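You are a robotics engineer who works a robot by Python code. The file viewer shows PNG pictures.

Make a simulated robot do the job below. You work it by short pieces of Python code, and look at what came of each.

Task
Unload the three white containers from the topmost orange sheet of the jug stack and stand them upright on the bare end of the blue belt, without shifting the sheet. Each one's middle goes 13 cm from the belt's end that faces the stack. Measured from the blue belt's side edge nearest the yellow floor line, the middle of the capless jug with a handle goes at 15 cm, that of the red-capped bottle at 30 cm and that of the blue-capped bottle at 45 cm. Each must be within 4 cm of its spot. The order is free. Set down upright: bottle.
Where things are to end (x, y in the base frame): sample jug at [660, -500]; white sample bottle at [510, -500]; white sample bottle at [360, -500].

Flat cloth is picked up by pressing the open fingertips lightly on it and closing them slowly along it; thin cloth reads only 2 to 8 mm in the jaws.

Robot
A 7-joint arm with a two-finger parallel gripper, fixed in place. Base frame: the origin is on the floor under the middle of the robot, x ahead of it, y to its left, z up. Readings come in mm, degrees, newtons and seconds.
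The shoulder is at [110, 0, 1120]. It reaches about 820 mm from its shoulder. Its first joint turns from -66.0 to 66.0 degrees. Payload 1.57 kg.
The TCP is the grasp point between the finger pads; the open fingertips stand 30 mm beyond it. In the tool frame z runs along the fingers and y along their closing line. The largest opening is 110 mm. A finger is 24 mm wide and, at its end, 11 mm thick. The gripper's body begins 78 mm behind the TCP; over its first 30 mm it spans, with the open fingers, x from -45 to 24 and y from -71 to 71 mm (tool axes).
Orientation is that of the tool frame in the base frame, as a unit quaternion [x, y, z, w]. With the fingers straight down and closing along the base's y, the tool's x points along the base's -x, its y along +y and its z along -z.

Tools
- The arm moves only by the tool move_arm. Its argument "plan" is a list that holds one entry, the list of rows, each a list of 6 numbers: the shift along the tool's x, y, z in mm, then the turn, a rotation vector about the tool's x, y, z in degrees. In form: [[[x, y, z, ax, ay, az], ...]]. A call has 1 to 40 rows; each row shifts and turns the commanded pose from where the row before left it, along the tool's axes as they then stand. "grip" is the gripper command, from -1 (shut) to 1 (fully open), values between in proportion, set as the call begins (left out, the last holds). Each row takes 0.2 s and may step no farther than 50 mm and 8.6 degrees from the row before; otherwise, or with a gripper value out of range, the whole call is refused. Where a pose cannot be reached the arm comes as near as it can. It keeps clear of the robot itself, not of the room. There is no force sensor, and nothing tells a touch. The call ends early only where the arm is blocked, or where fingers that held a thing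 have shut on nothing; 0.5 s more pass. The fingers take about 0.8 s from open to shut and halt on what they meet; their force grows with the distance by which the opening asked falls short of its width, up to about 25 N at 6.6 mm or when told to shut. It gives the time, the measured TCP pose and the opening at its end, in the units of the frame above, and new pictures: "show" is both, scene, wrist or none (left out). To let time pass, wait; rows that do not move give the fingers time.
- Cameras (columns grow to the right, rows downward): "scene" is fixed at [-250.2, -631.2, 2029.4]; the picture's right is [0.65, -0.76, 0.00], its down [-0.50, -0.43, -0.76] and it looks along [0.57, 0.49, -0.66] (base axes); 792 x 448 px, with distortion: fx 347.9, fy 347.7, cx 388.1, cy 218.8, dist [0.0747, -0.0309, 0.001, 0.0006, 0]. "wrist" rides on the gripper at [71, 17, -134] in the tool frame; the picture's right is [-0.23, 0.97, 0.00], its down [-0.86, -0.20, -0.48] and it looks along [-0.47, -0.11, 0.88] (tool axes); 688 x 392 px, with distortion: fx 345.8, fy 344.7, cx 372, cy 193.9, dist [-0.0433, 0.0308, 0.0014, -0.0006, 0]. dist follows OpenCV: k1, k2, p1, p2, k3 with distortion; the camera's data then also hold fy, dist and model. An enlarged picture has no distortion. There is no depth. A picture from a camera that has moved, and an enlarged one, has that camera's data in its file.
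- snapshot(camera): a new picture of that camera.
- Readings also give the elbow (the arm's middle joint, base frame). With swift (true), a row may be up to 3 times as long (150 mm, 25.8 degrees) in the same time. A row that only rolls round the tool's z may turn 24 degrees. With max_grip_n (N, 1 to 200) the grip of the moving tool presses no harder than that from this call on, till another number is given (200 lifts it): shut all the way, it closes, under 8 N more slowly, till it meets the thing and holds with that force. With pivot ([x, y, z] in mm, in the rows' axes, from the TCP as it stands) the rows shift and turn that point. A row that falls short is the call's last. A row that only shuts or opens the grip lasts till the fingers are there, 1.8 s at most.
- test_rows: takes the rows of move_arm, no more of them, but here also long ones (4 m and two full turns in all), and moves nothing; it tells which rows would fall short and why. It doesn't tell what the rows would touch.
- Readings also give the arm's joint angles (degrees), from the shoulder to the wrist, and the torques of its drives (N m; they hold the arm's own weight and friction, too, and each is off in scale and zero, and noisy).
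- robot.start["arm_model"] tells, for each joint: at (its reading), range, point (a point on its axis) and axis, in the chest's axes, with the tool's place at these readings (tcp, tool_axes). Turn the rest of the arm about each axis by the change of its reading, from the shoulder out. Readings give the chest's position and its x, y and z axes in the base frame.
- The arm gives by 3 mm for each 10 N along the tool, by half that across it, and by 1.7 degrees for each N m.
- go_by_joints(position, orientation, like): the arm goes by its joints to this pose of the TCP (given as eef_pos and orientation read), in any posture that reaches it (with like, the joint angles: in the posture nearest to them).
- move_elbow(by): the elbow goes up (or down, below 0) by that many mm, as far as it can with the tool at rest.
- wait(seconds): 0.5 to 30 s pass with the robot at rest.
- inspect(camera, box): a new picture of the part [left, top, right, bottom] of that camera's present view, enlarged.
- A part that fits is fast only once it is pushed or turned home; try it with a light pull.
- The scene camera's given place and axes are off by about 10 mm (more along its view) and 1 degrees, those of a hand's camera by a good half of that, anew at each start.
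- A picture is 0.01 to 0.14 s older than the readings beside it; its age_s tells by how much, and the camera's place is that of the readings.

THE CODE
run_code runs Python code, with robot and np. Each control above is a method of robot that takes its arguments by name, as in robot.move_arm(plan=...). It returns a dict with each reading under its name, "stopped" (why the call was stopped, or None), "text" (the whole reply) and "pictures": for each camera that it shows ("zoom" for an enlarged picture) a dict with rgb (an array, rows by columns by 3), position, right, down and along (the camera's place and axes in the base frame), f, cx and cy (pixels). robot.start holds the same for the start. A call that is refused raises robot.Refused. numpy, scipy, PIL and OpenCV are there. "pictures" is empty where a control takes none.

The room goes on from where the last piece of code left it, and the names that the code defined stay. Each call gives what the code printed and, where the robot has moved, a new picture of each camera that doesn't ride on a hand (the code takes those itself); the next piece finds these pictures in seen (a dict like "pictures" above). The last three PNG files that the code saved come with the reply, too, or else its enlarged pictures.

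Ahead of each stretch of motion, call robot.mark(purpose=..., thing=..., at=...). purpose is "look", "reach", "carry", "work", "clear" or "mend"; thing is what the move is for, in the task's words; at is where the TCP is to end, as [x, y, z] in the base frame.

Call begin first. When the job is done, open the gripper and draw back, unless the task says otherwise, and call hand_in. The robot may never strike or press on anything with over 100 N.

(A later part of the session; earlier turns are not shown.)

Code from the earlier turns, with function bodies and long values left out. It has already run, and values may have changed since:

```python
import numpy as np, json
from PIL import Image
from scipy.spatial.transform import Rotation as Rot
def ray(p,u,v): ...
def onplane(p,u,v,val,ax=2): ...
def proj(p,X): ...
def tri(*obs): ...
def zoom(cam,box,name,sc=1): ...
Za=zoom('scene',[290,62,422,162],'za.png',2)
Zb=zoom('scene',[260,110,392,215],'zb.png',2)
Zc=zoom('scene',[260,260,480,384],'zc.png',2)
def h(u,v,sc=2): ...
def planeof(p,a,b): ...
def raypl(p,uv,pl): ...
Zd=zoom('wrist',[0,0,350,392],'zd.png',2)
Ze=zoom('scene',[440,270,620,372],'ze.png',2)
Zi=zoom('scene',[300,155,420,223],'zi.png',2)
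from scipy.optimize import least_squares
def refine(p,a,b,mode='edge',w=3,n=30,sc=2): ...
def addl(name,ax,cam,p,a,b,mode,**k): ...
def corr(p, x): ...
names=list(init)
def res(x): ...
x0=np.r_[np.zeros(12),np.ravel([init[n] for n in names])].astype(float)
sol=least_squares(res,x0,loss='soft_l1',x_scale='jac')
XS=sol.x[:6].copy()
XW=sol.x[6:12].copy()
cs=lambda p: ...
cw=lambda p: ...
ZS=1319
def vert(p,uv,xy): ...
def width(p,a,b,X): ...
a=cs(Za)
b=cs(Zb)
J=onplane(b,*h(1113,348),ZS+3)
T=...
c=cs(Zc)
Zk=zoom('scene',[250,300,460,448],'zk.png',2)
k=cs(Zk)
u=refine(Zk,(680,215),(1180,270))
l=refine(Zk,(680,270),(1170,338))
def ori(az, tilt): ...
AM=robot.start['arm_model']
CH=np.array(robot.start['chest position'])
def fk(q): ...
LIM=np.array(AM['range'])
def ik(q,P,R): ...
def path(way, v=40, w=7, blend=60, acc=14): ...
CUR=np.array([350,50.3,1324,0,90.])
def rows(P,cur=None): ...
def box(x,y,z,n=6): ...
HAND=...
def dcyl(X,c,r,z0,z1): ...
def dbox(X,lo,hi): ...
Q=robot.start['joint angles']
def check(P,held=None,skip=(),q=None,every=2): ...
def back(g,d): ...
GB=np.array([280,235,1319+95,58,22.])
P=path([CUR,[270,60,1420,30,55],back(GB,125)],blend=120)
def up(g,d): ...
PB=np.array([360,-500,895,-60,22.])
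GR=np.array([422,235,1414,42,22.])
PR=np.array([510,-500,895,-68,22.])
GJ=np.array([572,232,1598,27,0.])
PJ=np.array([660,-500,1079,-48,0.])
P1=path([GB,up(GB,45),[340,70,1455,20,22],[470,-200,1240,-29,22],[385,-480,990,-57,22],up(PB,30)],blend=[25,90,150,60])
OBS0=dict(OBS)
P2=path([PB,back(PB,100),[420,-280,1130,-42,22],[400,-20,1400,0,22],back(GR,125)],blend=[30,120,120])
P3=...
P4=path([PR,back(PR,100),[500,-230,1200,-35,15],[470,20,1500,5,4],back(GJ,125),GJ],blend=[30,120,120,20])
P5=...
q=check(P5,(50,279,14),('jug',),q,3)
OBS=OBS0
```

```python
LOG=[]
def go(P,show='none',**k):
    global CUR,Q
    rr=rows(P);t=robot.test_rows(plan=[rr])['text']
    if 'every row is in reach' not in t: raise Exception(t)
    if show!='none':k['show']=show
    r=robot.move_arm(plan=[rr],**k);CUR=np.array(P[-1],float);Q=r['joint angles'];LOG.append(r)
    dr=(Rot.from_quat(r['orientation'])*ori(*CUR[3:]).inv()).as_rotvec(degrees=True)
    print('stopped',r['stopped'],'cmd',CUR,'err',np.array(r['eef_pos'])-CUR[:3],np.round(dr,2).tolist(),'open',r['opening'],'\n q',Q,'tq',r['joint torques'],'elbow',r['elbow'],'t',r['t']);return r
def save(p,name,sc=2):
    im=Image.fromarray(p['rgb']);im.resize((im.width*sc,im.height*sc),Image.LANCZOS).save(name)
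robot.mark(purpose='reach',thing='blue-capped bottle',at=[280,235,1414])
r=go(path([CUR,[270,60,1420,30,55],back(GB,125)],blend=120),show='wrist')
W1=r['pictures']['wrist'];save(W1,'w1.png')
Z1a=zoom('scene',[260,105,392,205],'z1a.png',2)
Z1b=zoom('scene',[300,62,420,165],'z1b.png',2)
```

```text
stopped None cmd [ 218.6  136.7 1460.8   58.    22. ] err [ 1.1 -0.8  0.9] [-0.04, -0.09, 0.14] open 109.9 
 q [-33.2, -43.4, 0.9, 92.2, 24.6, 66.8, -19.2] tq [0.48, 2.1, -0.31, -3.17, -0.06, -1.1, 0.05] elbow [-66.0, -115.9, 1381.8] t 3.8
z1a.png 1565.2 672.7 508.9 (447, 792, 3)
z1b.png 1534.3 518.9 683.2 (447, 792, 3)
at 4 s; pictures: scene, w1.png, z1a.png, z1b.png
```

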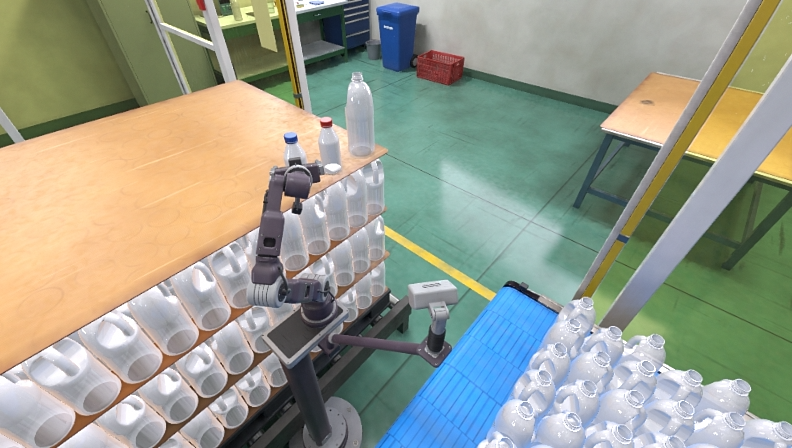

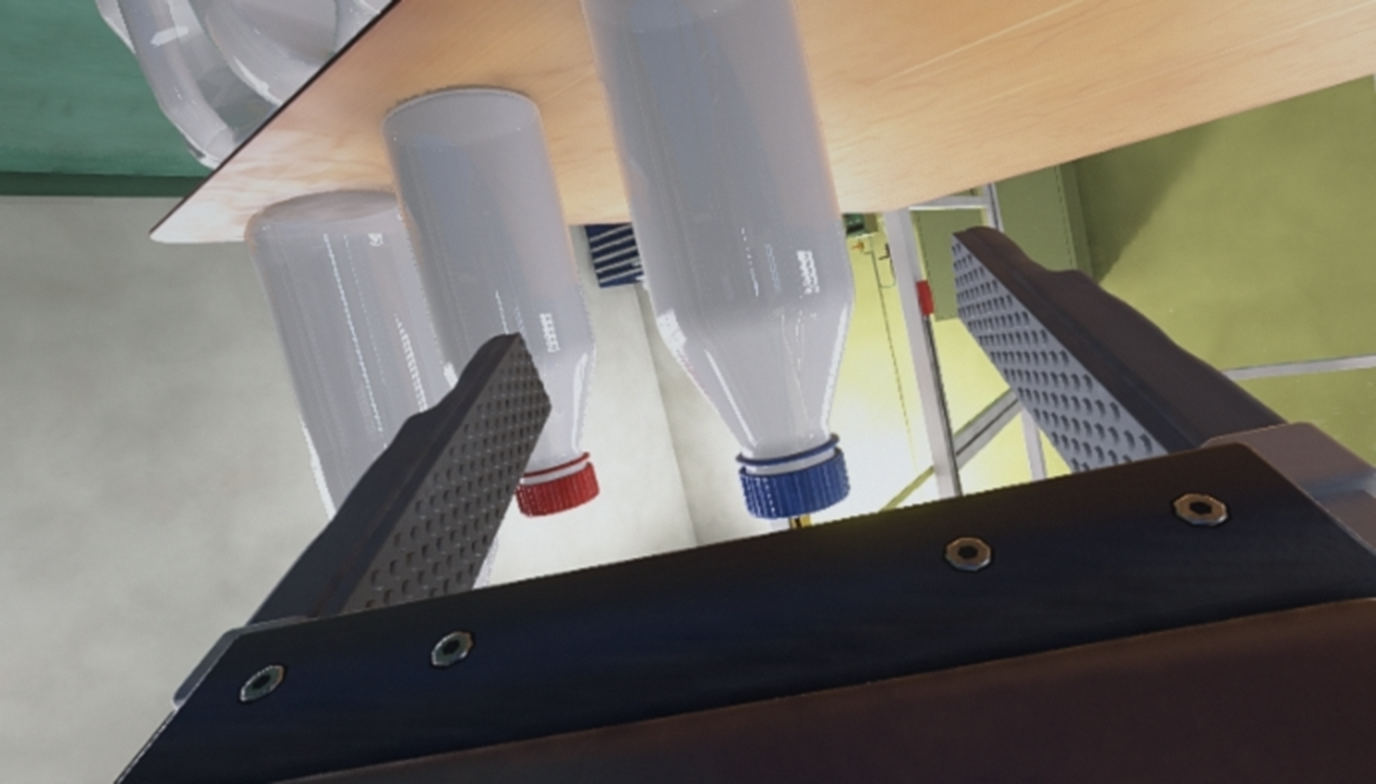

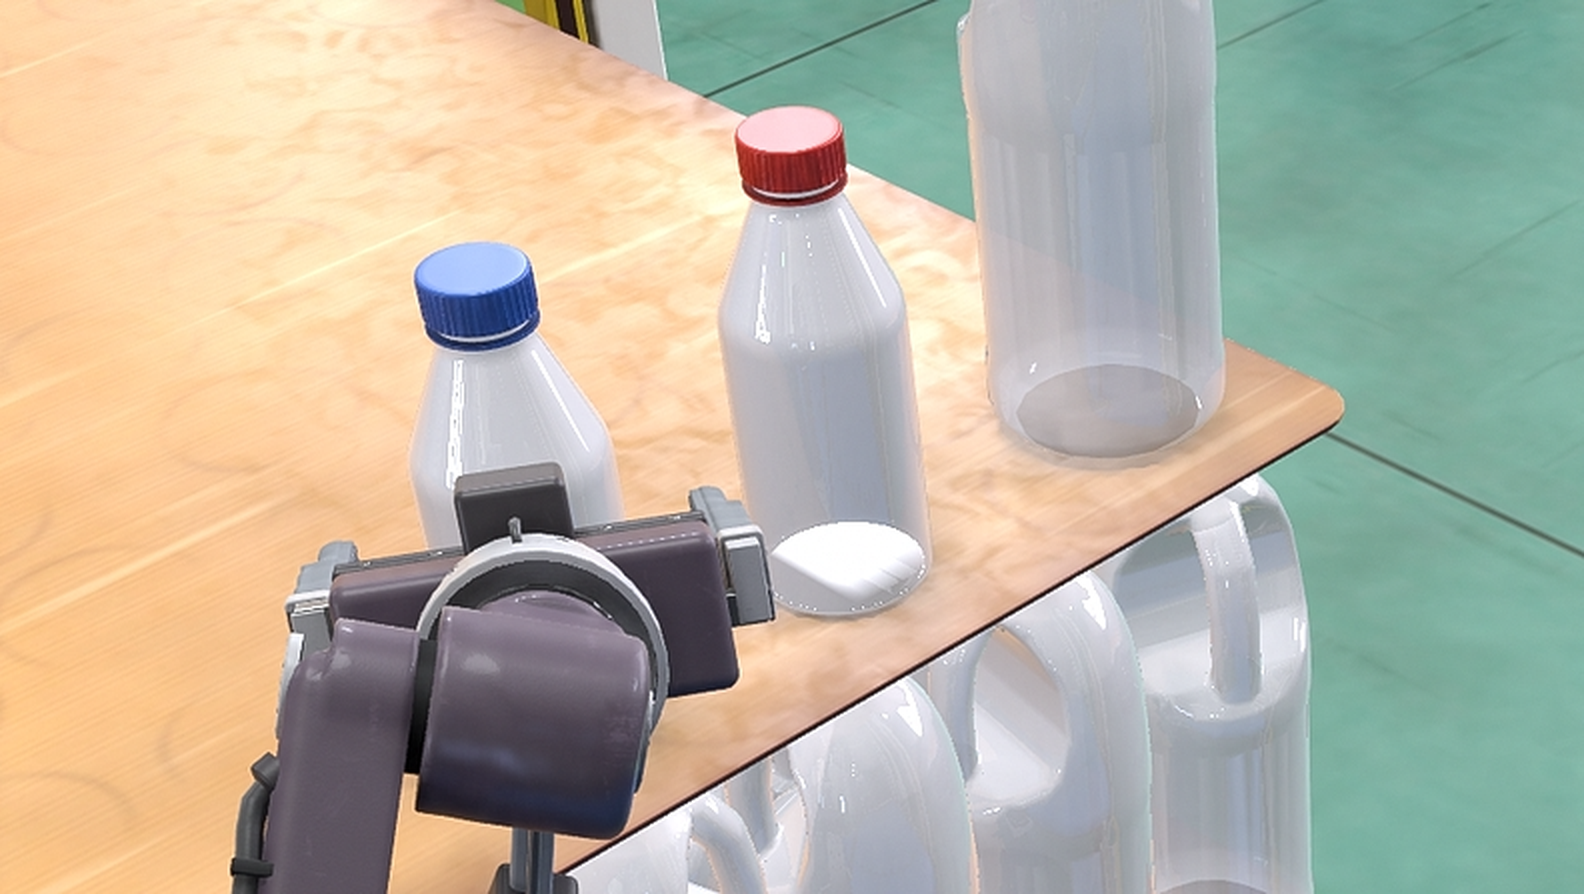

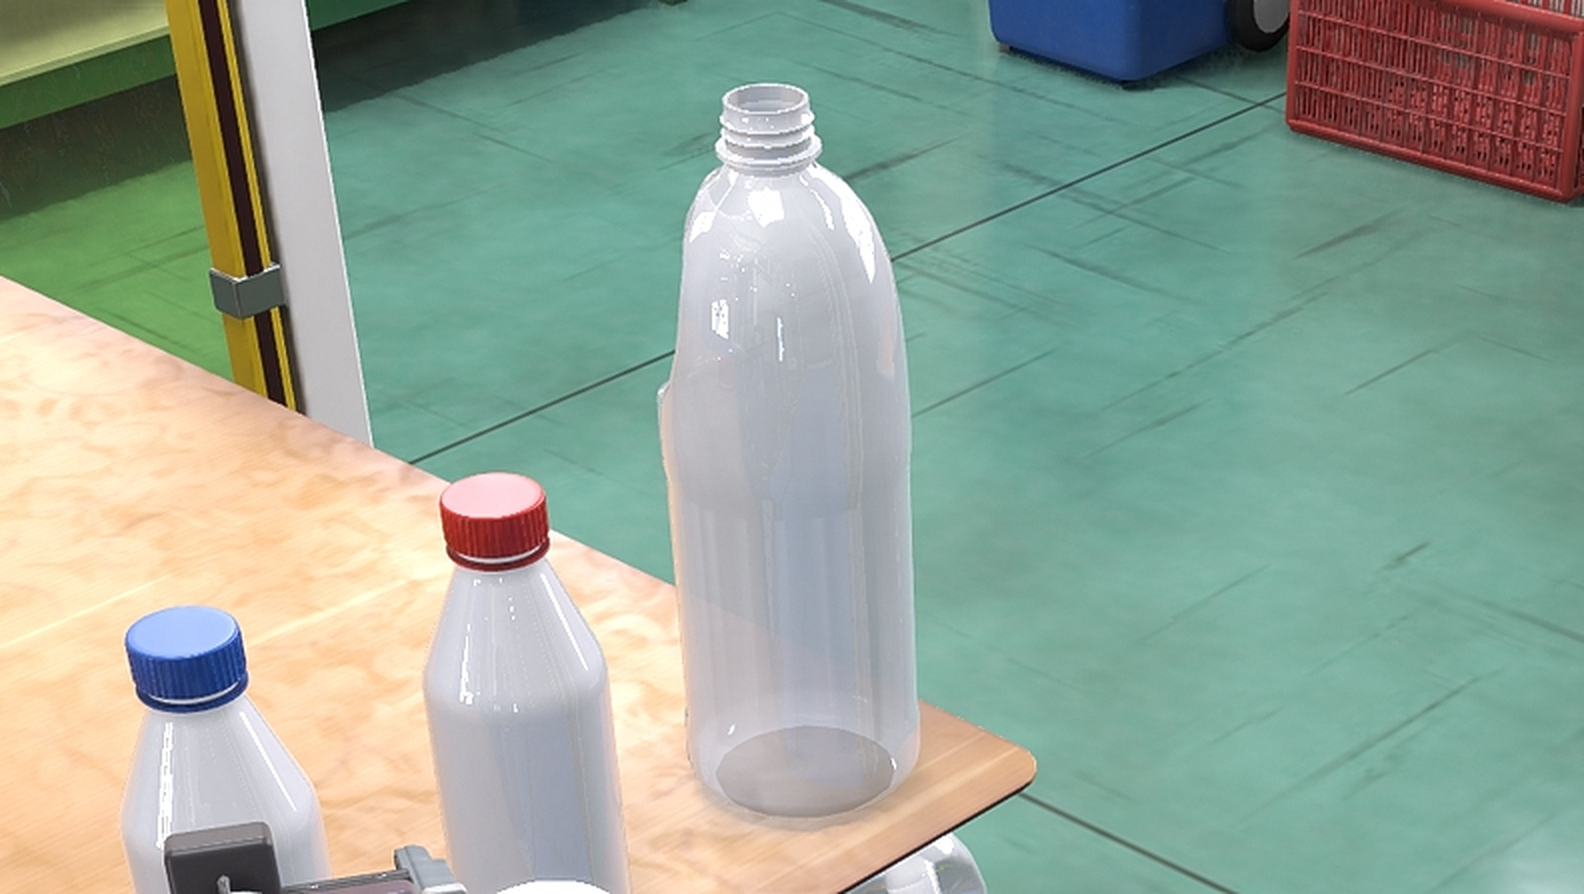

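```python
addl('sh0',0,'w',W1,(395,2),(170,215),'dark');addl('shx',1,'w',W1,(165,242),(243,240),'edge');addl('shx',1,'w',W1,(572,225),(630,223),'edge')
# stand's plate screws: symmetric about y=0, level
SCR=[(Zc,h(26,540),0,1),(Zc,h(207,735),0,-1),(Zc,h(245,370),1,1),(Zc,h(429,542),1,-1),(Zc,h(626,371),2,-1)]
NX=len(x0)
def res2(x):
    r=list(res(x[:NX]));e=x[NX:]
    for p,uv,i,sg in SCR: r+=list((proj(corr(p,x[:6]),[e[i],sg*e[3],e[4]])[0]-uv)/p['f']/0.001)
    return np.array(r)
def solve(xi):
    global sol,XS,XW
    sol=least_squares(res2,xi,loss='soft_l1',x_scale='jac')
    sd=np.sqrt(np.diag(np.linalg.inv(sol.jac.T@sol.jac)))
    print(np.round(sol.x[:12],2).tolist(),np.round(sd[:12],2).tolist(),sol.x[NX:])
    for i,n in enumerate(names):print(n,sol.x[12+2*i:14+2*i],sd[12+2*i:14+2*i],end='; ')
    print('\nres',sol.fun)
    XS=sol.x[:6].copy();XW=sol.x[6:12].copy()
solve(np.r_[sol.x,-66,55,178,68,982])
a=cs(Z1a);w=cw(W1)
B,e=tri((a,*h(481,323)),(w,*h(787,448)));print('blue ring',B,e,width(a,h(425,331),h(539,316),B),width(w,h(736,459),h(839,437),B))
Rr,e=tri((a,*h(794,184)),(w,*h(553,462)));print('red ring',Rr,e,width(a,h(742,188),h(846,180),Rr))
print('tops',vert(a,h(473,268),B[:2]),vert(a,h(790,130),Rr[:2]))
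for y,(l,r_) in ((100,(606,817)),(250,(640,848))):
    T=vert(w,h((l+r_)/2,y),B[:2]);print(T,width(w,h(l+4,y+20),h(r_-4,y-20),T))
print('shoulder',vert(w,h(753,305),B[:2]))
print('red base',onplane(a,*h(849,565),ZS+3),'jug base',onplane(a,*h(1109,410),ZS+3))
Z1c=zoom('wrist',[240,190,440,280],'z1c.png',2)
```

```text
sh0 w [394.8   1.8] [168.6 213.5] 0.08
shx w [165.  242.8] [243.  240.7] 0.08
shx w [572.  224.4] [630.  222.2] 0.1
[-0.66, -1.09, -0.83, 12.32, 3.49, -8.02, -0.25, 0.88, 0.63, -1.72, 0.29, -0.39] [0.05, 0.11, 0.05, 2.79, 1.45, 7.75, 0.12, 0.17, 0.1, 2.89, 2.65, 0.85] [-68.6  53.9 176.7  68.9 980. ]
seam1 [647.6 799.7] [4.1 5.6]; seam2 [495.4 799.7] [2.9 5.6]; seam3 [344.  799.7] [1.9 5.6]; seam4 [192.7 799.7] [1.5 5.6]; seam5 [ 40.3 799.7] [2.1 5.6]; sh0 [ 151.2 1323.6] [3.3 2.6]; sh1 [ 154.1 1028.8] [2.8 3.5]; sh2 [142.6 737.3] [2.9 4.9]; shx [ 648.8 1325.7] [4.2 2.5]; fj [-48.   0.] [3.9 0.5]; fj2 [2245.5   -0. ] [6.1 0.5]; yfar [1368.6   -0. ] [3.5 0.5]; ynear [1287.8    0. ] [3.3 0.5]; v1 [900.  987.6] [500.  711.2]; v2 [ 900.  -622.2] [500.   11.4]; bend [-374.4  769.7] [ 3.7 11.4]; 
res [-0.   0.1  0.1  0.1 -0.1 -0.1  0.   0.1 -0.  -0.1  0.5  0.2 -0.7 -0.5
 -0.9 -0.2  0.6  0.5 -0.8  1.  -0.1  0.  -0.   0.  -0.   0.2  0.1 -0.1
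  0.1 -0.1  0.2 -0.   0.4 -0.5  0.9 -1.  -0.2  0.2 -0.8  0.8 -0.1  0.1
 -0.3  0.5  0.6 -0.9  0.  -0.3  0.1  0.  -0.1 -0.2 -0.1  0.4  0.1 -0.3
  0.2 -0.2  0.  -0.2 -0.5  0.5 -0.1  0.2 -0.3  0.6 -0.3  0.1  0.4  0.1
  0.4  0.1 -0.5  0.3  0.2 -0.3 -0.7 -1.1 -0.8  1.5  0.4 -0.6 -0.4  1.5
  1.  -0.3  0.1 -0.1  0.  -0.  -0.   0.   0.   0.  -0.   0.   0.  -0.
  0.   0.  -0.2 -1.   0.1  0.2  0.2  0.1 -0.  -0.3 -0.1  0.1 -0.2 -0.2]
blue ring [ 268.7  220.9 1495.9] [0.4, 0.4] 38.504621726304975 38.443859757544864
red ring [ 409.1  222.  1495.2] [1.2, 1.2] 38.10697905673883
tops [ 270.   220.1 1516.6] [ 410.8  220.7 1515.8]
[ 268.1  221.4 1369.5] 71.41190492883347
[ 268.2  221.2 1422.6] 71.6857716573272
shoulder [ 269.1  220.6 1442.3]
red base [ 416.9  226.5 1322. ] jug base [ 573.7  234.  1322. ]
z1c.png 1182.7 454.3 52.5 (389, 688, 3)
at 4 s; pictures: z1c.png
```

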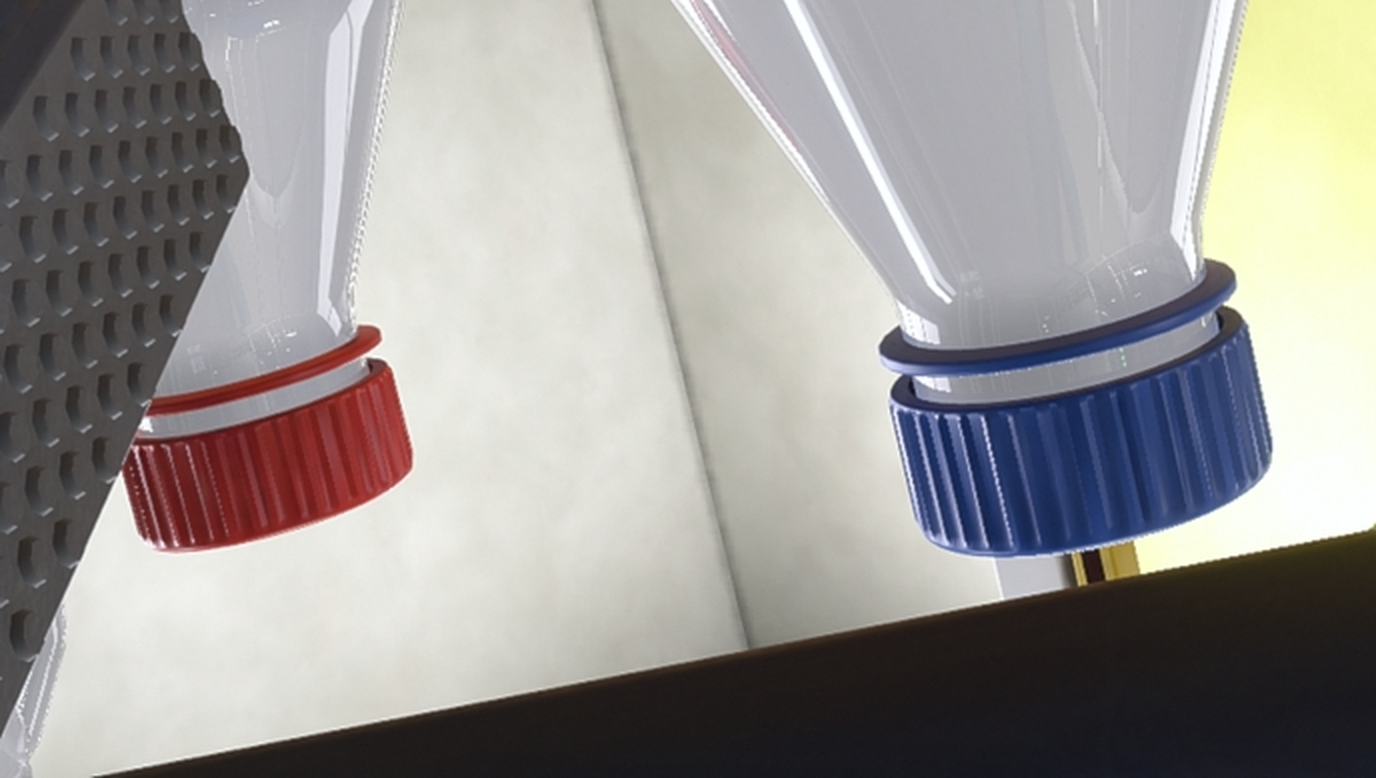

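```python
ZS=1326
OBS.update({'stack':lambda X:dbox(X,[-700,145,0],[655,1300,1326]),'blue':lambda X:dcyl(X,[269.5,220.5],36,1326,1517),'red':lambda X:dcyl(X,[410,221],36,1326,1517),'jug':lambda X:dcyl(X,[567,228],50,1326,1616)})
GB=np.array([269.5,220.7,1414,58,22.])
def grip(g,show='none',**k): return go(np.array([CUR]),show=show,grip=g,**k)
r=go(path([CUR,GB],v=30,acc=10))
r=grip(-1,show='wrist',max_grip_n=18)
W2=r['pictures']['wrist'];save(W2,'w2.png')
Z2a=zoom('scene',[260,105,392,205],'z2a.png',2)
PB=np.array([360,-500,888,-63,22.])
P1=path([GB,up(GB,45),[335,65,1460,18,22],[500,-210,1240,-28,22],[385,-490,990,-60,22],up(PB,25)],blend=[25,90,150,60]);check(P1,(36,88,103),('blue',),None,4)
print(robot.test_rows(plan=[rows(np.vstack([P1,[PB]]))])['text'])
```

```text
stopped None cmd [ 269.5  220.7 1414.    58.    22. ] err [-0.2  1.7  1.2] [-0.04, -0.09, 0.14] open 109.9 
 q [-29.5, -35.3, 10.8, 104.1, 29.2, 45.9, -22.8] tq [0.88, 1.03, -0.42, -4.6, -0.22, -1.0, 0.12] elbow [-43.0, -79.6, 1411.2] t 5.6
stopped None cmd [ 269.5  220.7 1414.    58.    22. ] err [-0.2  1.7  1.3] [-0.04, -0.09, 0.14] open 69.7 
 q [-29.5, -35.3, 10.8, 104.1, 29.2, 45.9, -22.8] tq [0.71, 0.71, -0.63, -4.21, -0.17, -1.0, 0.1] elbow [-43.0, -79.6, 1411.2] t 7.4
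z2a.png 1565.2 672.7 508.9 (447, 792, 3)
0 [ 269.5  220.7 1420.6   58.    22. ] q [-29. -35.  11. 103.  29.  47. -22.] e 0.0 elb [ -42.  -80. 1411.]
4 [ 299.1  150.3 1459.5   39.9   22. ] q [-17. -37.  10.  94.  20.  55. -12.] e 0.0 elb [ -64.  -48. 1406.]
8 [ 354.4   33.8 1431.8   13.2   22. ] q [ -0. -38.   6. 103.  12.  47.  -8.] e 0.0 elb [ -77.    2. 1402.]
12 [ 420.7  -77.8 1345.8   -5.9   22. ] q [ 11. -30.   2. 122.  11.  20. -10.] e 0.0 elb [ -31.   29. 1425.]
16 [ 470.5 -191.6 1253.   -24.    22. ] q [ 30. -10.   9. 131.  14. -10. -12.] e 0.0 elb [  86.   18. 1456.]
20 [ 459.4 -308.4 1152.1  -39.2   22. ] q [ 37.  13.   6. 136.  12. -38.  -8.] e 0.0 elb [ 192.  -60. 1442.]
24 [ 413.9 -419.6 1052.9  -52.    22. ] q [ 48.  36.   2. 131.   7. -55.  -3.] e 0.0 elb [ 257. -164. 1375.]
28 [ 368.1 -496.7  938.1  -62.    22. ] q [ 55.  59.   0. 118.   7. -65.  -1.] e 0.0 elb [ 282. -249. 1269.]
30 [ 360. -500.  913.  -63.   22.] q [ 56.  64.   0. 116.   7. -68.  -1.] e 0.0 elb [ 284. -260. 1246.]
{('hand', 'stack'): (58, 0), ('held', 'stack'): (7, 0), ('hand', 'red'): (30, 0), ('held', 'red'): (58, 3), ('arm', 'stack'): (74, 13), ('hand', 'post'): (21, 27), ('arm', 'post'): (18, 27), ('hand', 'beltjugs'): (65, 30), ('held', 'belt'): (25, 30), ('hand', 'belt'): (70, 30), ('held', 'beltjugs'): (89, 30)}
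every row is in reach
at 7 s; pictures: scene, w2.png, z2a.png
```

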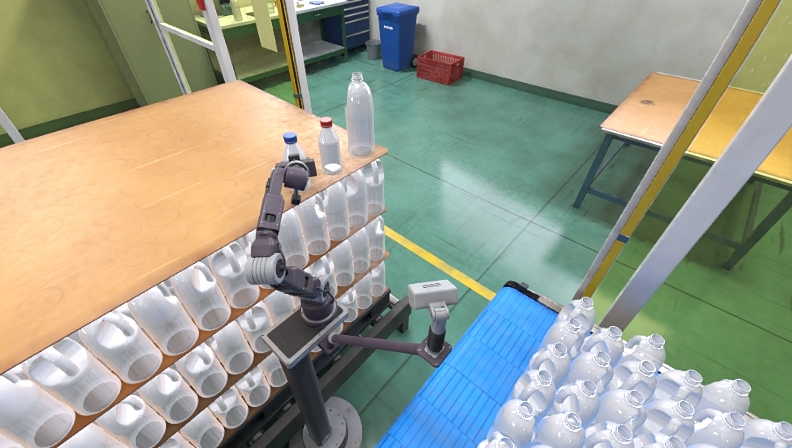

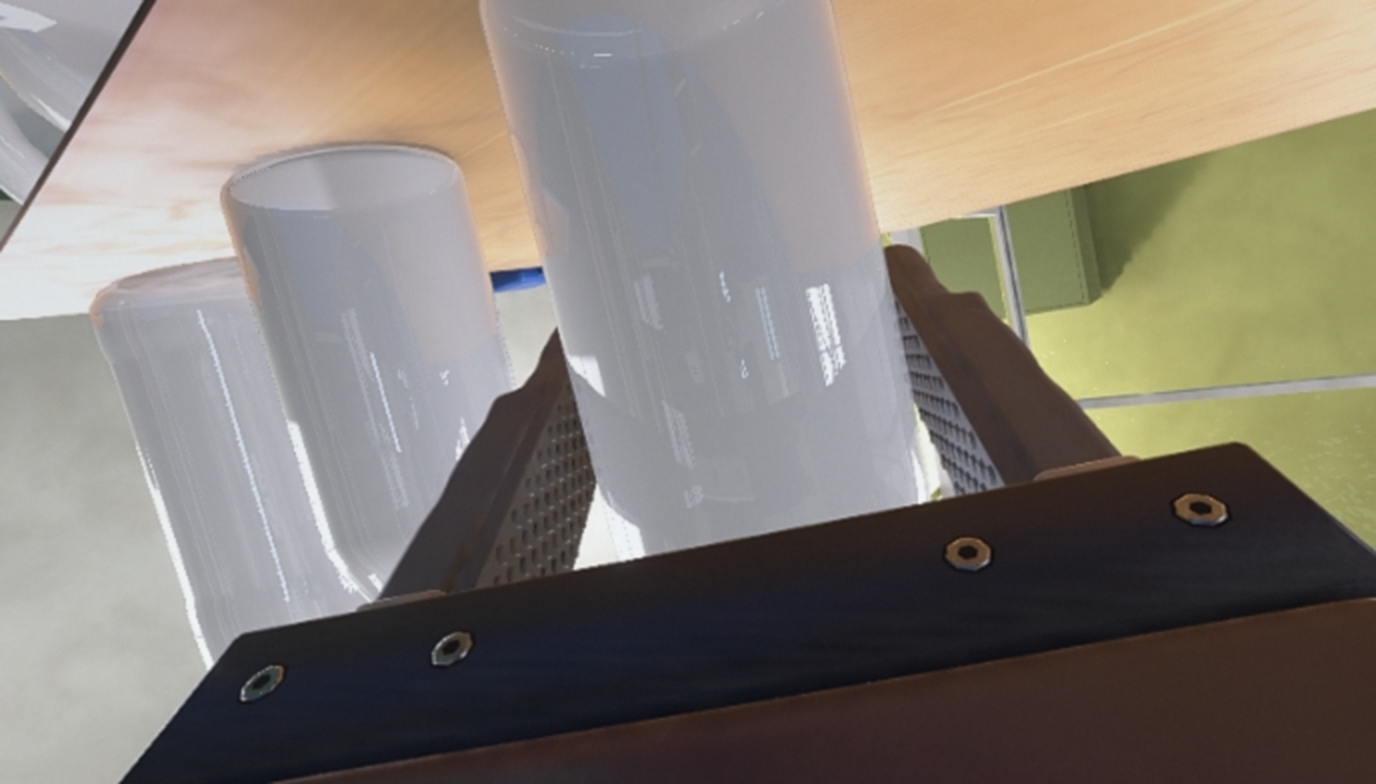

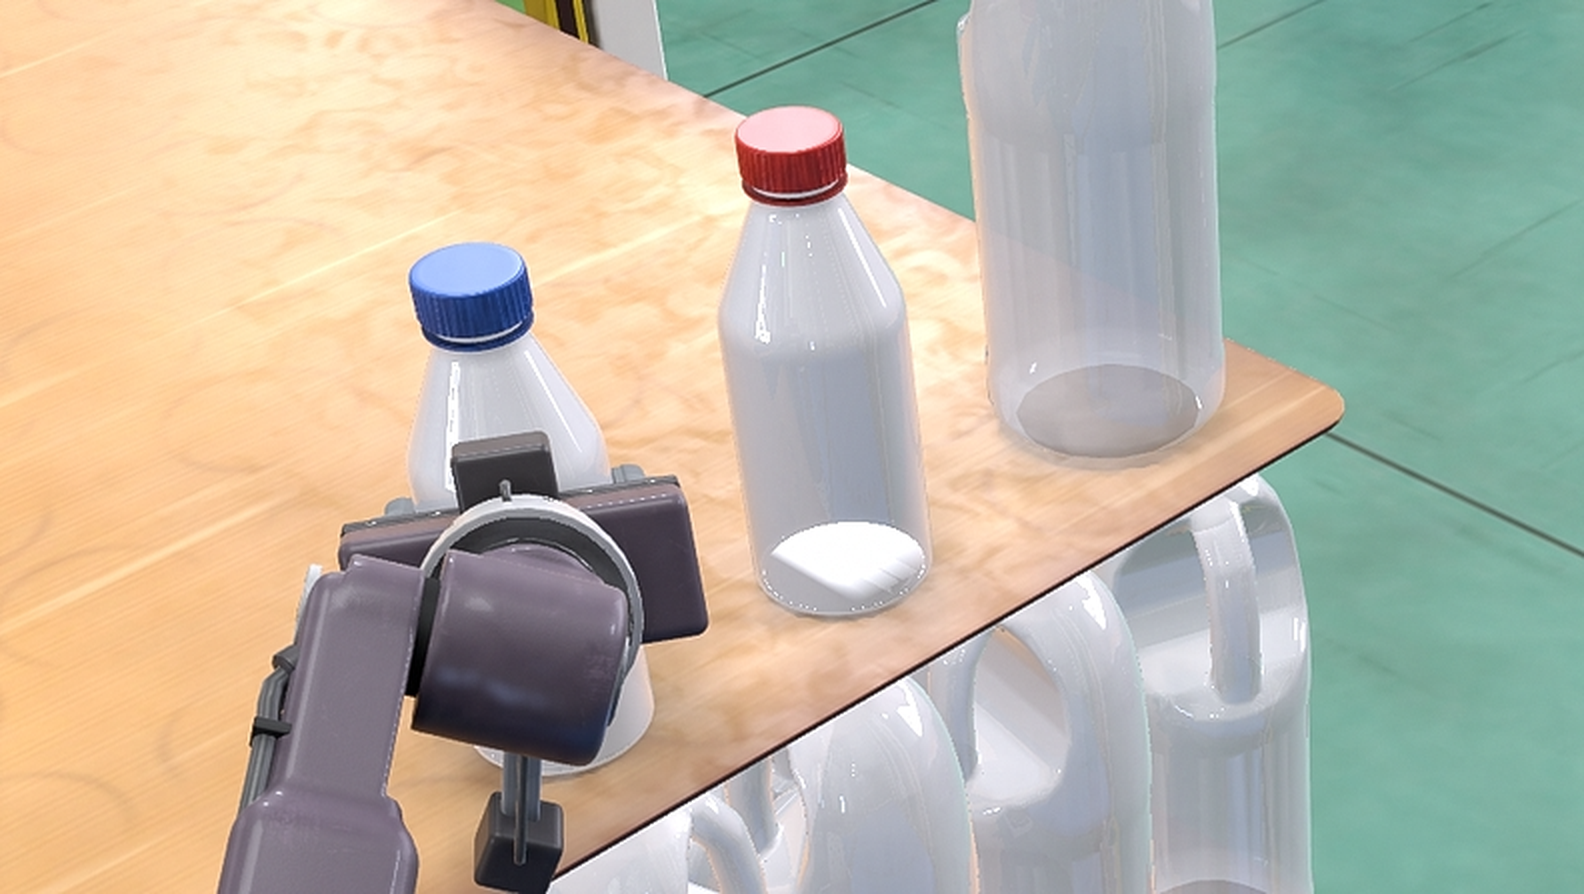

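```python
robot.mark(purpose='carry',thing='blue-capped bottle',at=[360,-500,889])
r=go(P1,show='wrist')
W3=r['pictures']['wrist'];save(W3,'w3.png')
Z3a=zoom('scene',[400,310,580,420],'z3a.png',2)
```

```text
stopped None cmd [ 360. -500.  913.  -63.   22.] err [0.9 1.1 4.7] [-0.32, -0.41, 0.15] open 67.5 
 q [53.9, 63.5, -2.4, 116.3, 7.2, -68.0, 2.4] tq [1.73, -2.64, -0.55, 2.26, 0.24, 2.21, 0.07] elbow [294.1, -250.5, 1246.4] t 14.3
z3a.png 1442.2 -16.4 -369.0 (447, 792, 3)
at 14 s; pictures: scene, w3.png, z3a.png
```

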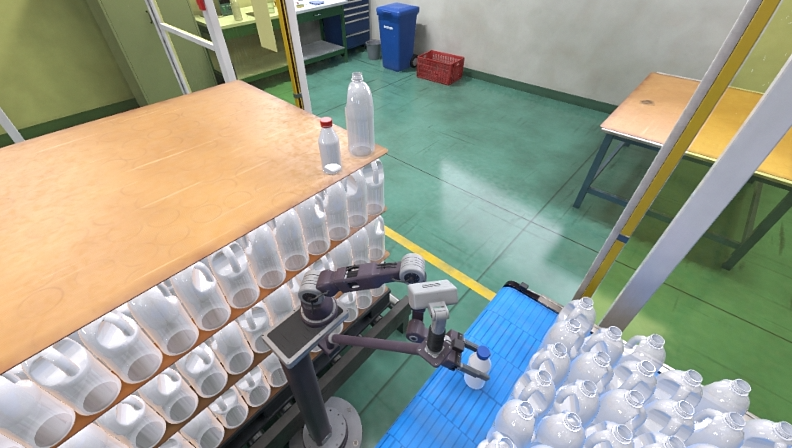

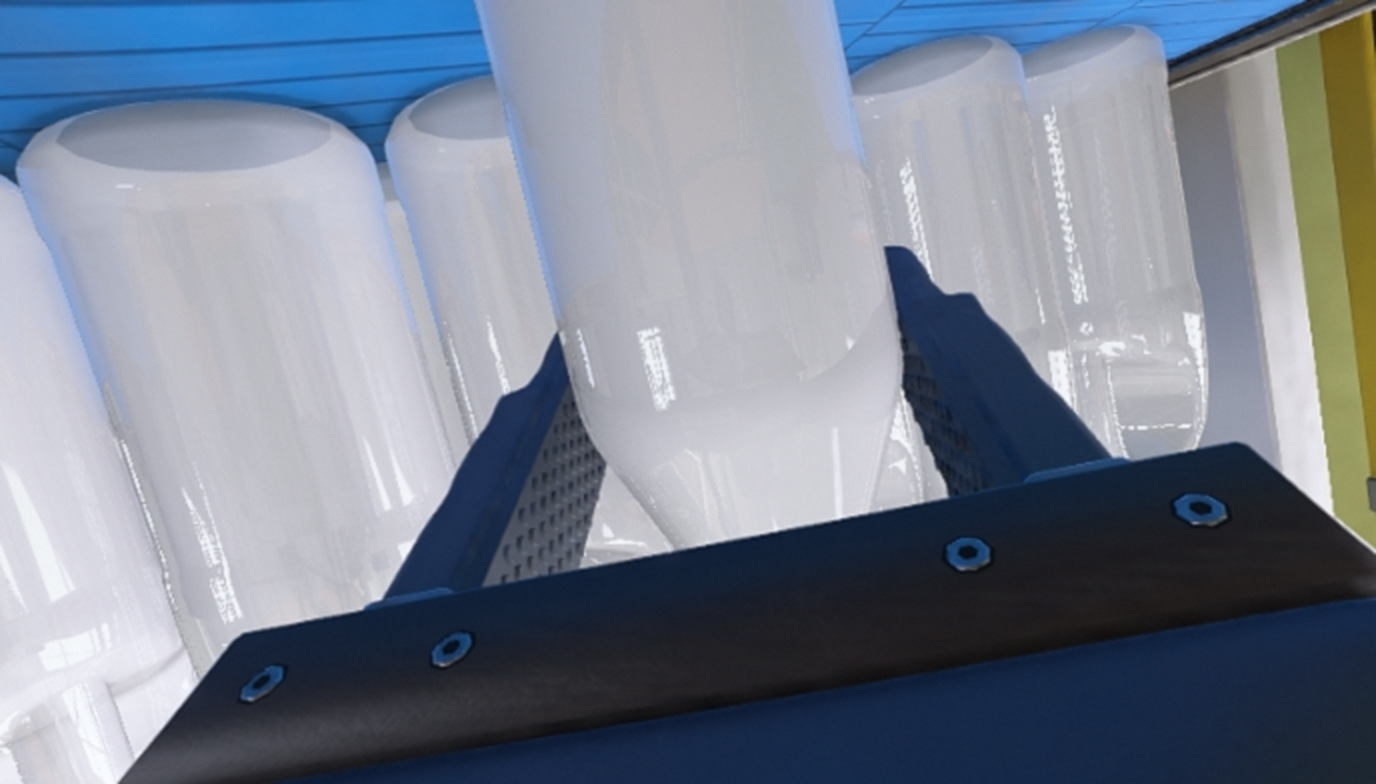

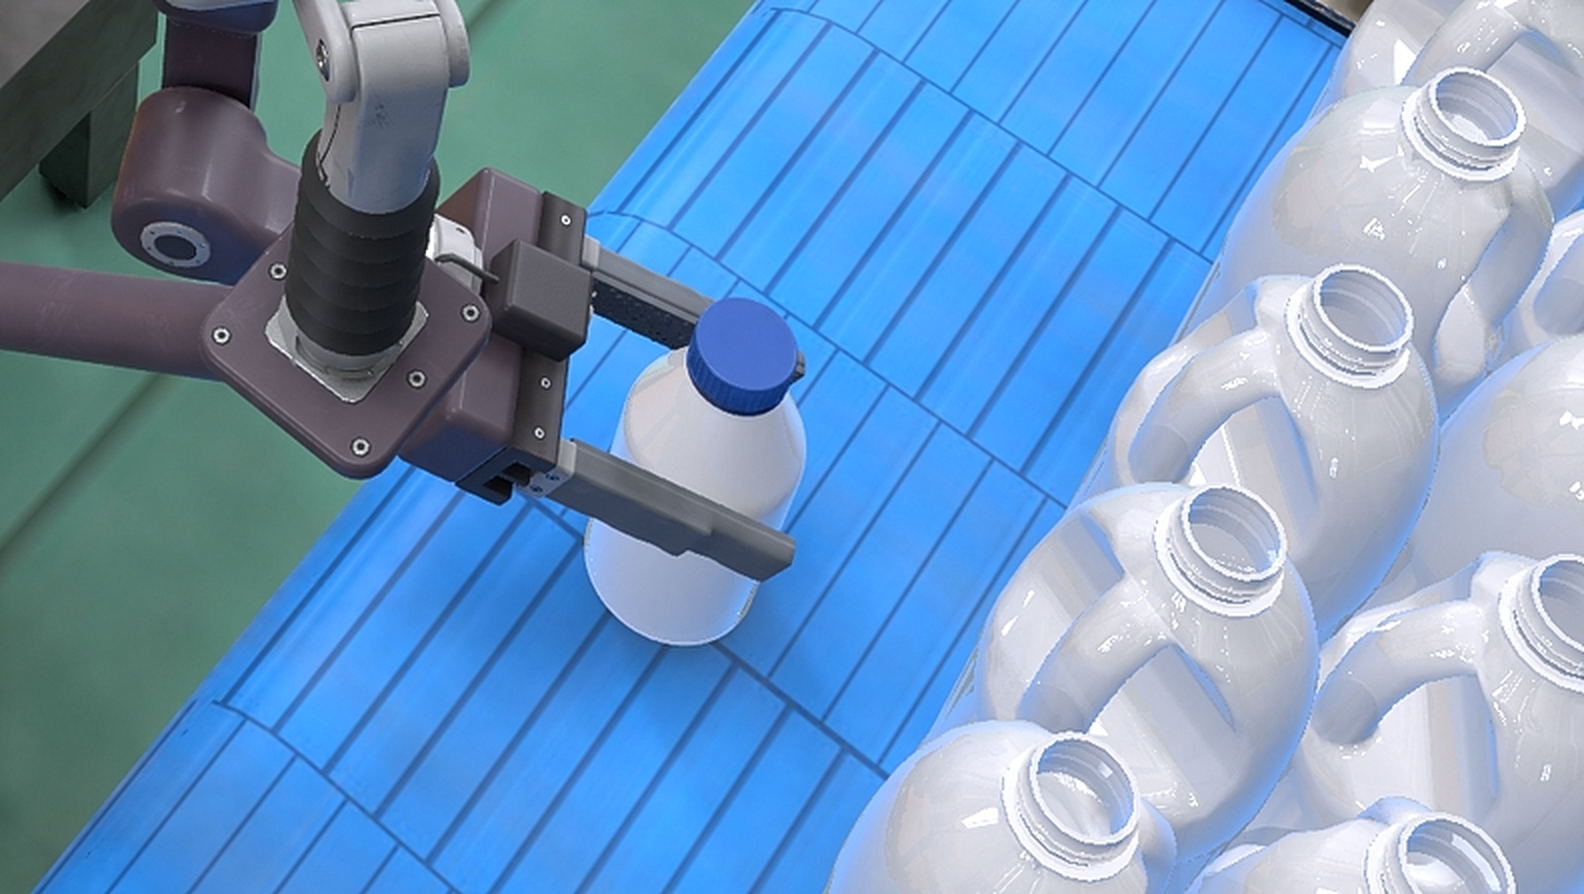

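```python
a=cs(Z3a);w=cw(W3);tcp=np.array(r['eef_pos'])
T=vert(a,h(746,344),tcp[:2]);print('cap top',T,width(a,h(694,336),h(798,352),T))
for z in (990,1000,1010,1020):print(z,onplane(a,*h(746,344),z))
for z in (803,813,823):
    pts=np.array([onplane(a,*h(*uv),z) for uv in [(586,560),(598,597),(630,630),(680,646),(725,636),(750,610)]])
    c=least_squares(lambda c:np.linalg.norm(pts[:,:2]-c[:2],axis=1)-c[2],[360,-500,35]);print(z,c.x)
print('shoulder now',vert(w,h(741,390),tcp[:2]),tcp)
print('shoulder at grasp',vert(cw(W2),h(760,485),[269.3,222.4]))
for p,l,rr in((W2,((490,50),(555,310)),((836,20),(878,235))),(W3,((480,10),(555,310)),((836,10),(884,240)))):
    c=cw(p);A=refine(p,*l);B=refine(p,*rr);n1=planeof(c,*A[:2])[1];n2=planeof(c,*B[:2])[1];ax=np.cross(n1,n2);ang=np.arccos(n1@n2);print(np.round(ax/np.linalg.norm(ax),3).tolist(),36/np.sin(ang/2))
R=Rot.from_quat(r['orientation'])
print(proj(a,R.apply([[-12,-44,30],[12,-44,30]])+tcp)*2+.5)
Z3b=zoom('wrist',[240,100,500,290],'z3b.png',2)
Z3c=zoom('scene',[450,335,510,400],'z3c.png',2)
```

```text
cap top [ 360.6 -497.8  985.7] 38.607465332018
990 [ 358.2 -498.4  990. ]
1000 [ 352.3 -499.9 1000. ]
1010 [ 346.5 -501.3 1010. ]
1020 [ 340.7 -502.7 1020. ]
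803 [ 359.7 -498.5   36.1]
813 [ 354.8 -499.7   35.8]
823 [ 349.8 -500.9   35.5]
shoulder now [ 359.8 -499.3  919. ] [ 360.9 -498.9  917.7]
shoulder at grasp [ 269.7  222.1 1437.2]
[-0.027, -0.029, 0.999] 152.91190085307855
[-0.005, -0.0, 1.0] 153.40882263191503
[[795.9 557.1]
 [762.2 576.7]]
z3b.png 699.2 347.9 192.4 (389, 688, 3)
z3c.png 2459.5 -241.9 -808.4 (447, 792, 3)
at 14 s; pictures: z3b.png, z3c.png
```

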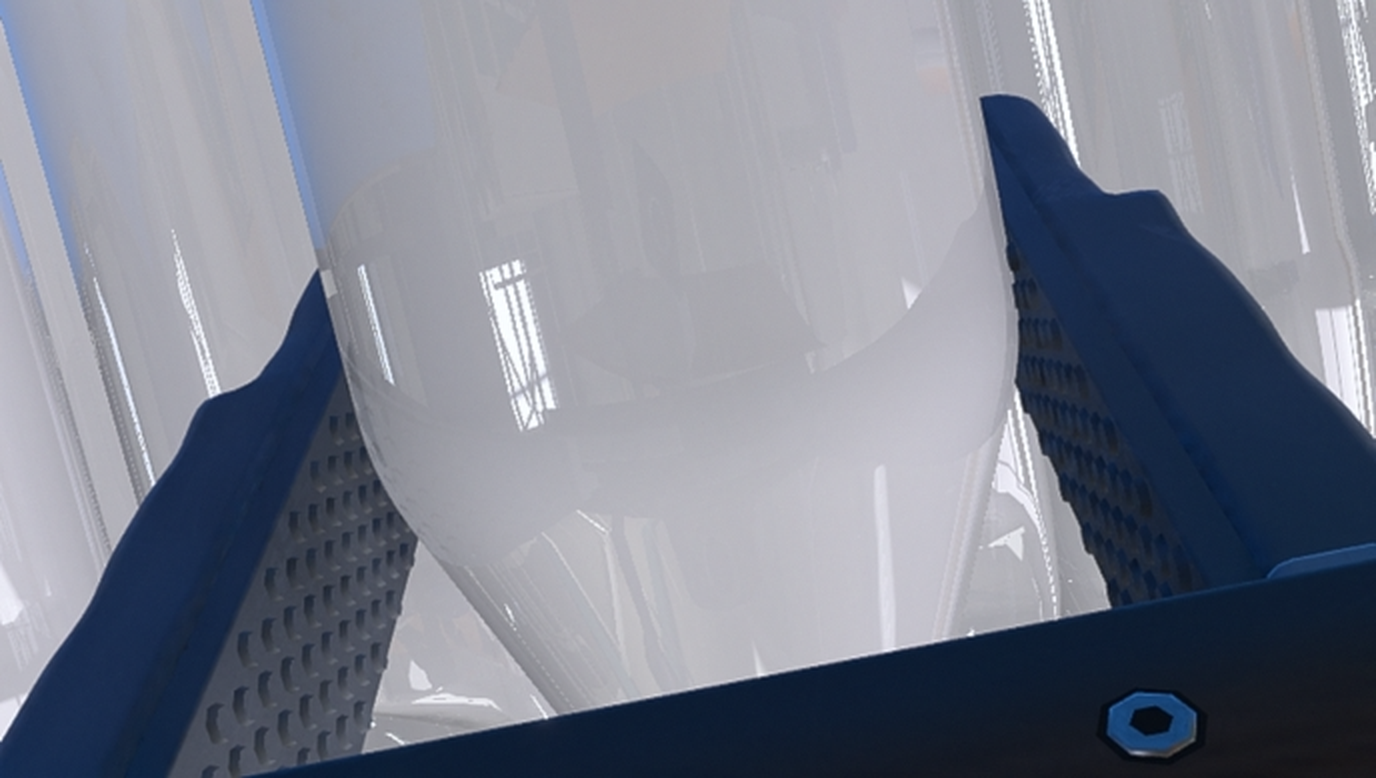

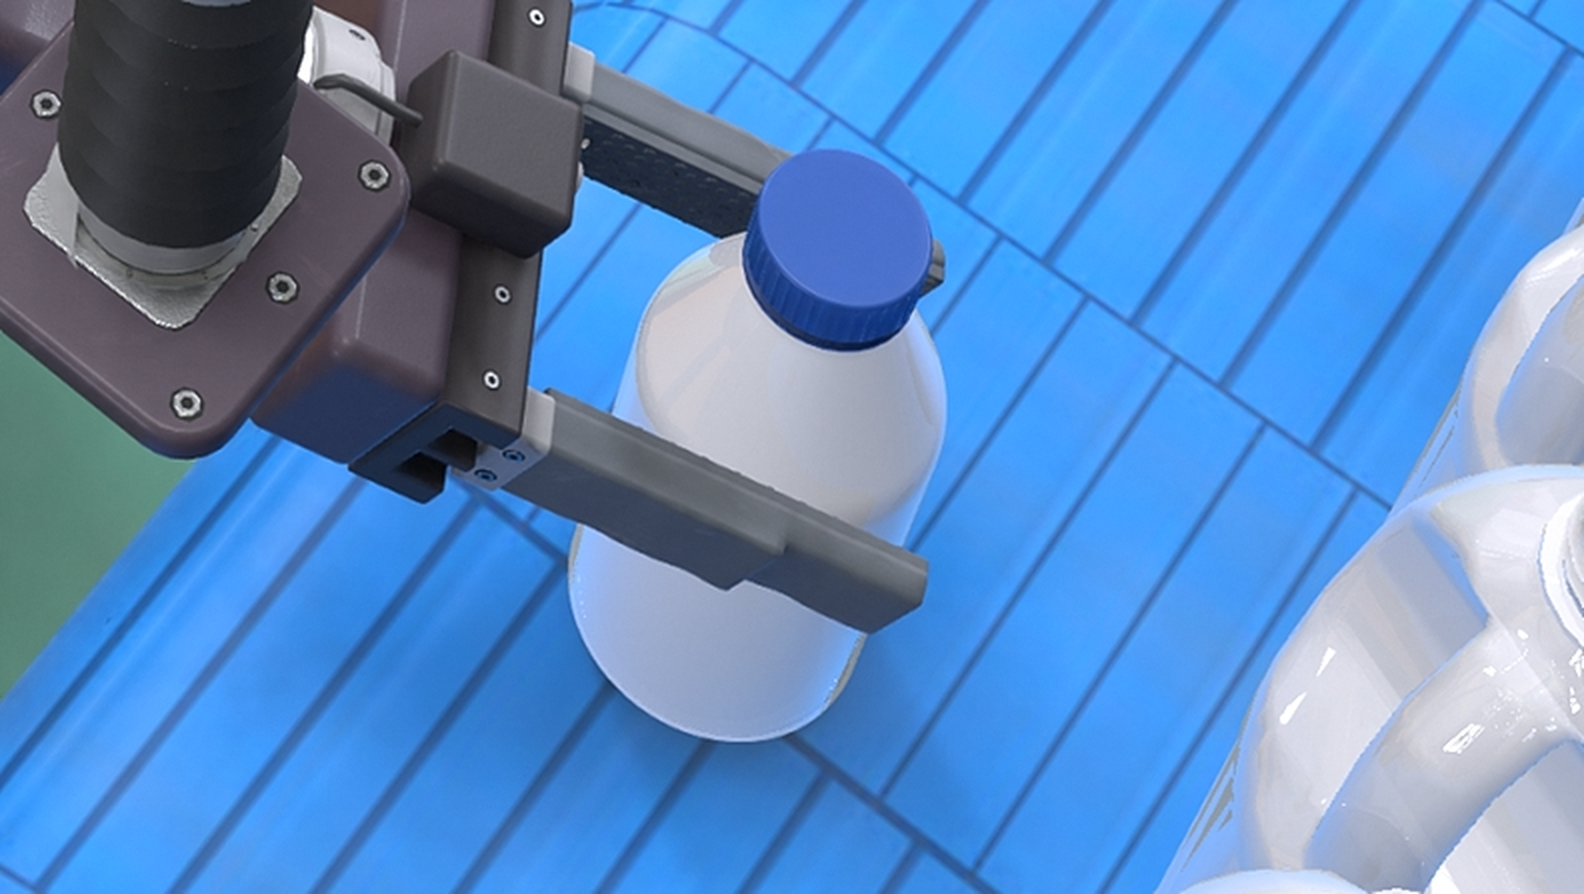

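```python
OBS['blue']=lambda X:dcyl(X,[360,-498.5],36,800,990)
OBS['post']=lambda X:dbox(X,[70,-490,1150],[205,-360,1500])
GR=np.array([410,221,1326+68,42,22.])
P2=path([CUR,[362,-494,1060,-62,22],[505,-210,1245,-28,22],[385,20,1420,6,22],back(GR,110)],blend=[35,130,90]);check(P2,None,(),None,3)
print(robot.test_rows(plan=[rows(np.vstack([P2,[GR]]))])['text'])
robot.mark(purpose='clear',thing='blue-capped bottle',at=[362,-494,1060])
r=grip(1,show='wrist',max_grip_n=200)
W4=r['pictures']['wrist'];save(W4,'w4.png')
Z4=zoom('scene',[450,335,510,400],'z4.png',2)
```

```text
0 [ 360.1 -499.7  919.9  -63.    22. ] q [ 54.  63.  -3. 117.   7. -67.   2.] e 0.0 elb [ 292. -253. 1250.]
3 [ 361.4 -495.9 1014.6  -62.3   22. ] q [ 52.  46.  -4. 122.   6. -56.   2.] e 0.0 elb [ 267. -208. 1334.]
6 [ 392.9 -432.7 1099.9  -54.7   22. ] q [ 46.  28.  -4. 130.   5. -46.  -0.] e 0.0 elb [ 234. -133. 1404.]
9 [ 439.2 -340.7 1159.8  -43.7   22. ] q [ 36.  13.  -2. 134.   9. -35.  -5.] e 0.0 elb [ 191.  -61. 1442.]
12 [ 476.4 -246.8 1222.1  -32.1   22. ] q [ 25.  -1.   1. 129.  23. -18. -19.] e 0.0 elb [ 130.  -10. 1457.]
15 [ 470.3 -150.5 1290.6  -19.1   22. ] q [ 37. -15.  16. 122.  39.   6. -35.] e 0.0 elb [  62.   44. 1451.]
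18 [ 427.7  -61.9 1357.7   -6.1   22. ] q [ 34. -29.  14. 115.  36.  30. -31.] e 0.0 elb [  -4.   84. 1427.]
21 [ 382.1   31.2 1414.7   10.3   22. ] q [ 25. -35.  12. 103.  36.  49. -29.] e 0.0 elb [ -45.   78. 1410.]
24 [ 349.5  112.7 1430.6   31.1   22. ] q [ 11. -35.   9.  98.  41.  57. -34.] e 0.0 elb [ -57.   36. 1412.]
27 [ 334.2  152.8 1435.2   42.    22. ] q [  4. -33.   9.  96.  45.  60. -37.] e 0.0 elb [ -50.   16. 1417.]
{('hand', 'belt'): (77, 0), ('hand', 'beltjugs'): (66, 0), ('arm', 'post'): (34, 4), ('hand', 'blue'): (18, 2), ('hand', 'post'): (41, 4), ('arm', 'stack'): (32, 20), ('hand', 'stack'): (76, 22), ('hand', 'red'): (39, 24)}
every row is in reach
stopped None cmd [ 360. -500.  913.  -63.   22.] err [ 0.8  2.  -0.4] [0.03, -0.14, 0.13] open 109.9 
 q [53.9, 64.0, -2.3, 116.2, 7.4, -67.9, 2.3] tq [1.16, -10.04, -1.0, -1.59, -0.06, -1.04, 0.13] elbow [292.4, -253.9, 1244.1] t 14.9
z4.png 2459.5 -241.9 -808.4 (447, 792, 3)
at 15 s; pictures: scene, w4.png, z4.png
```

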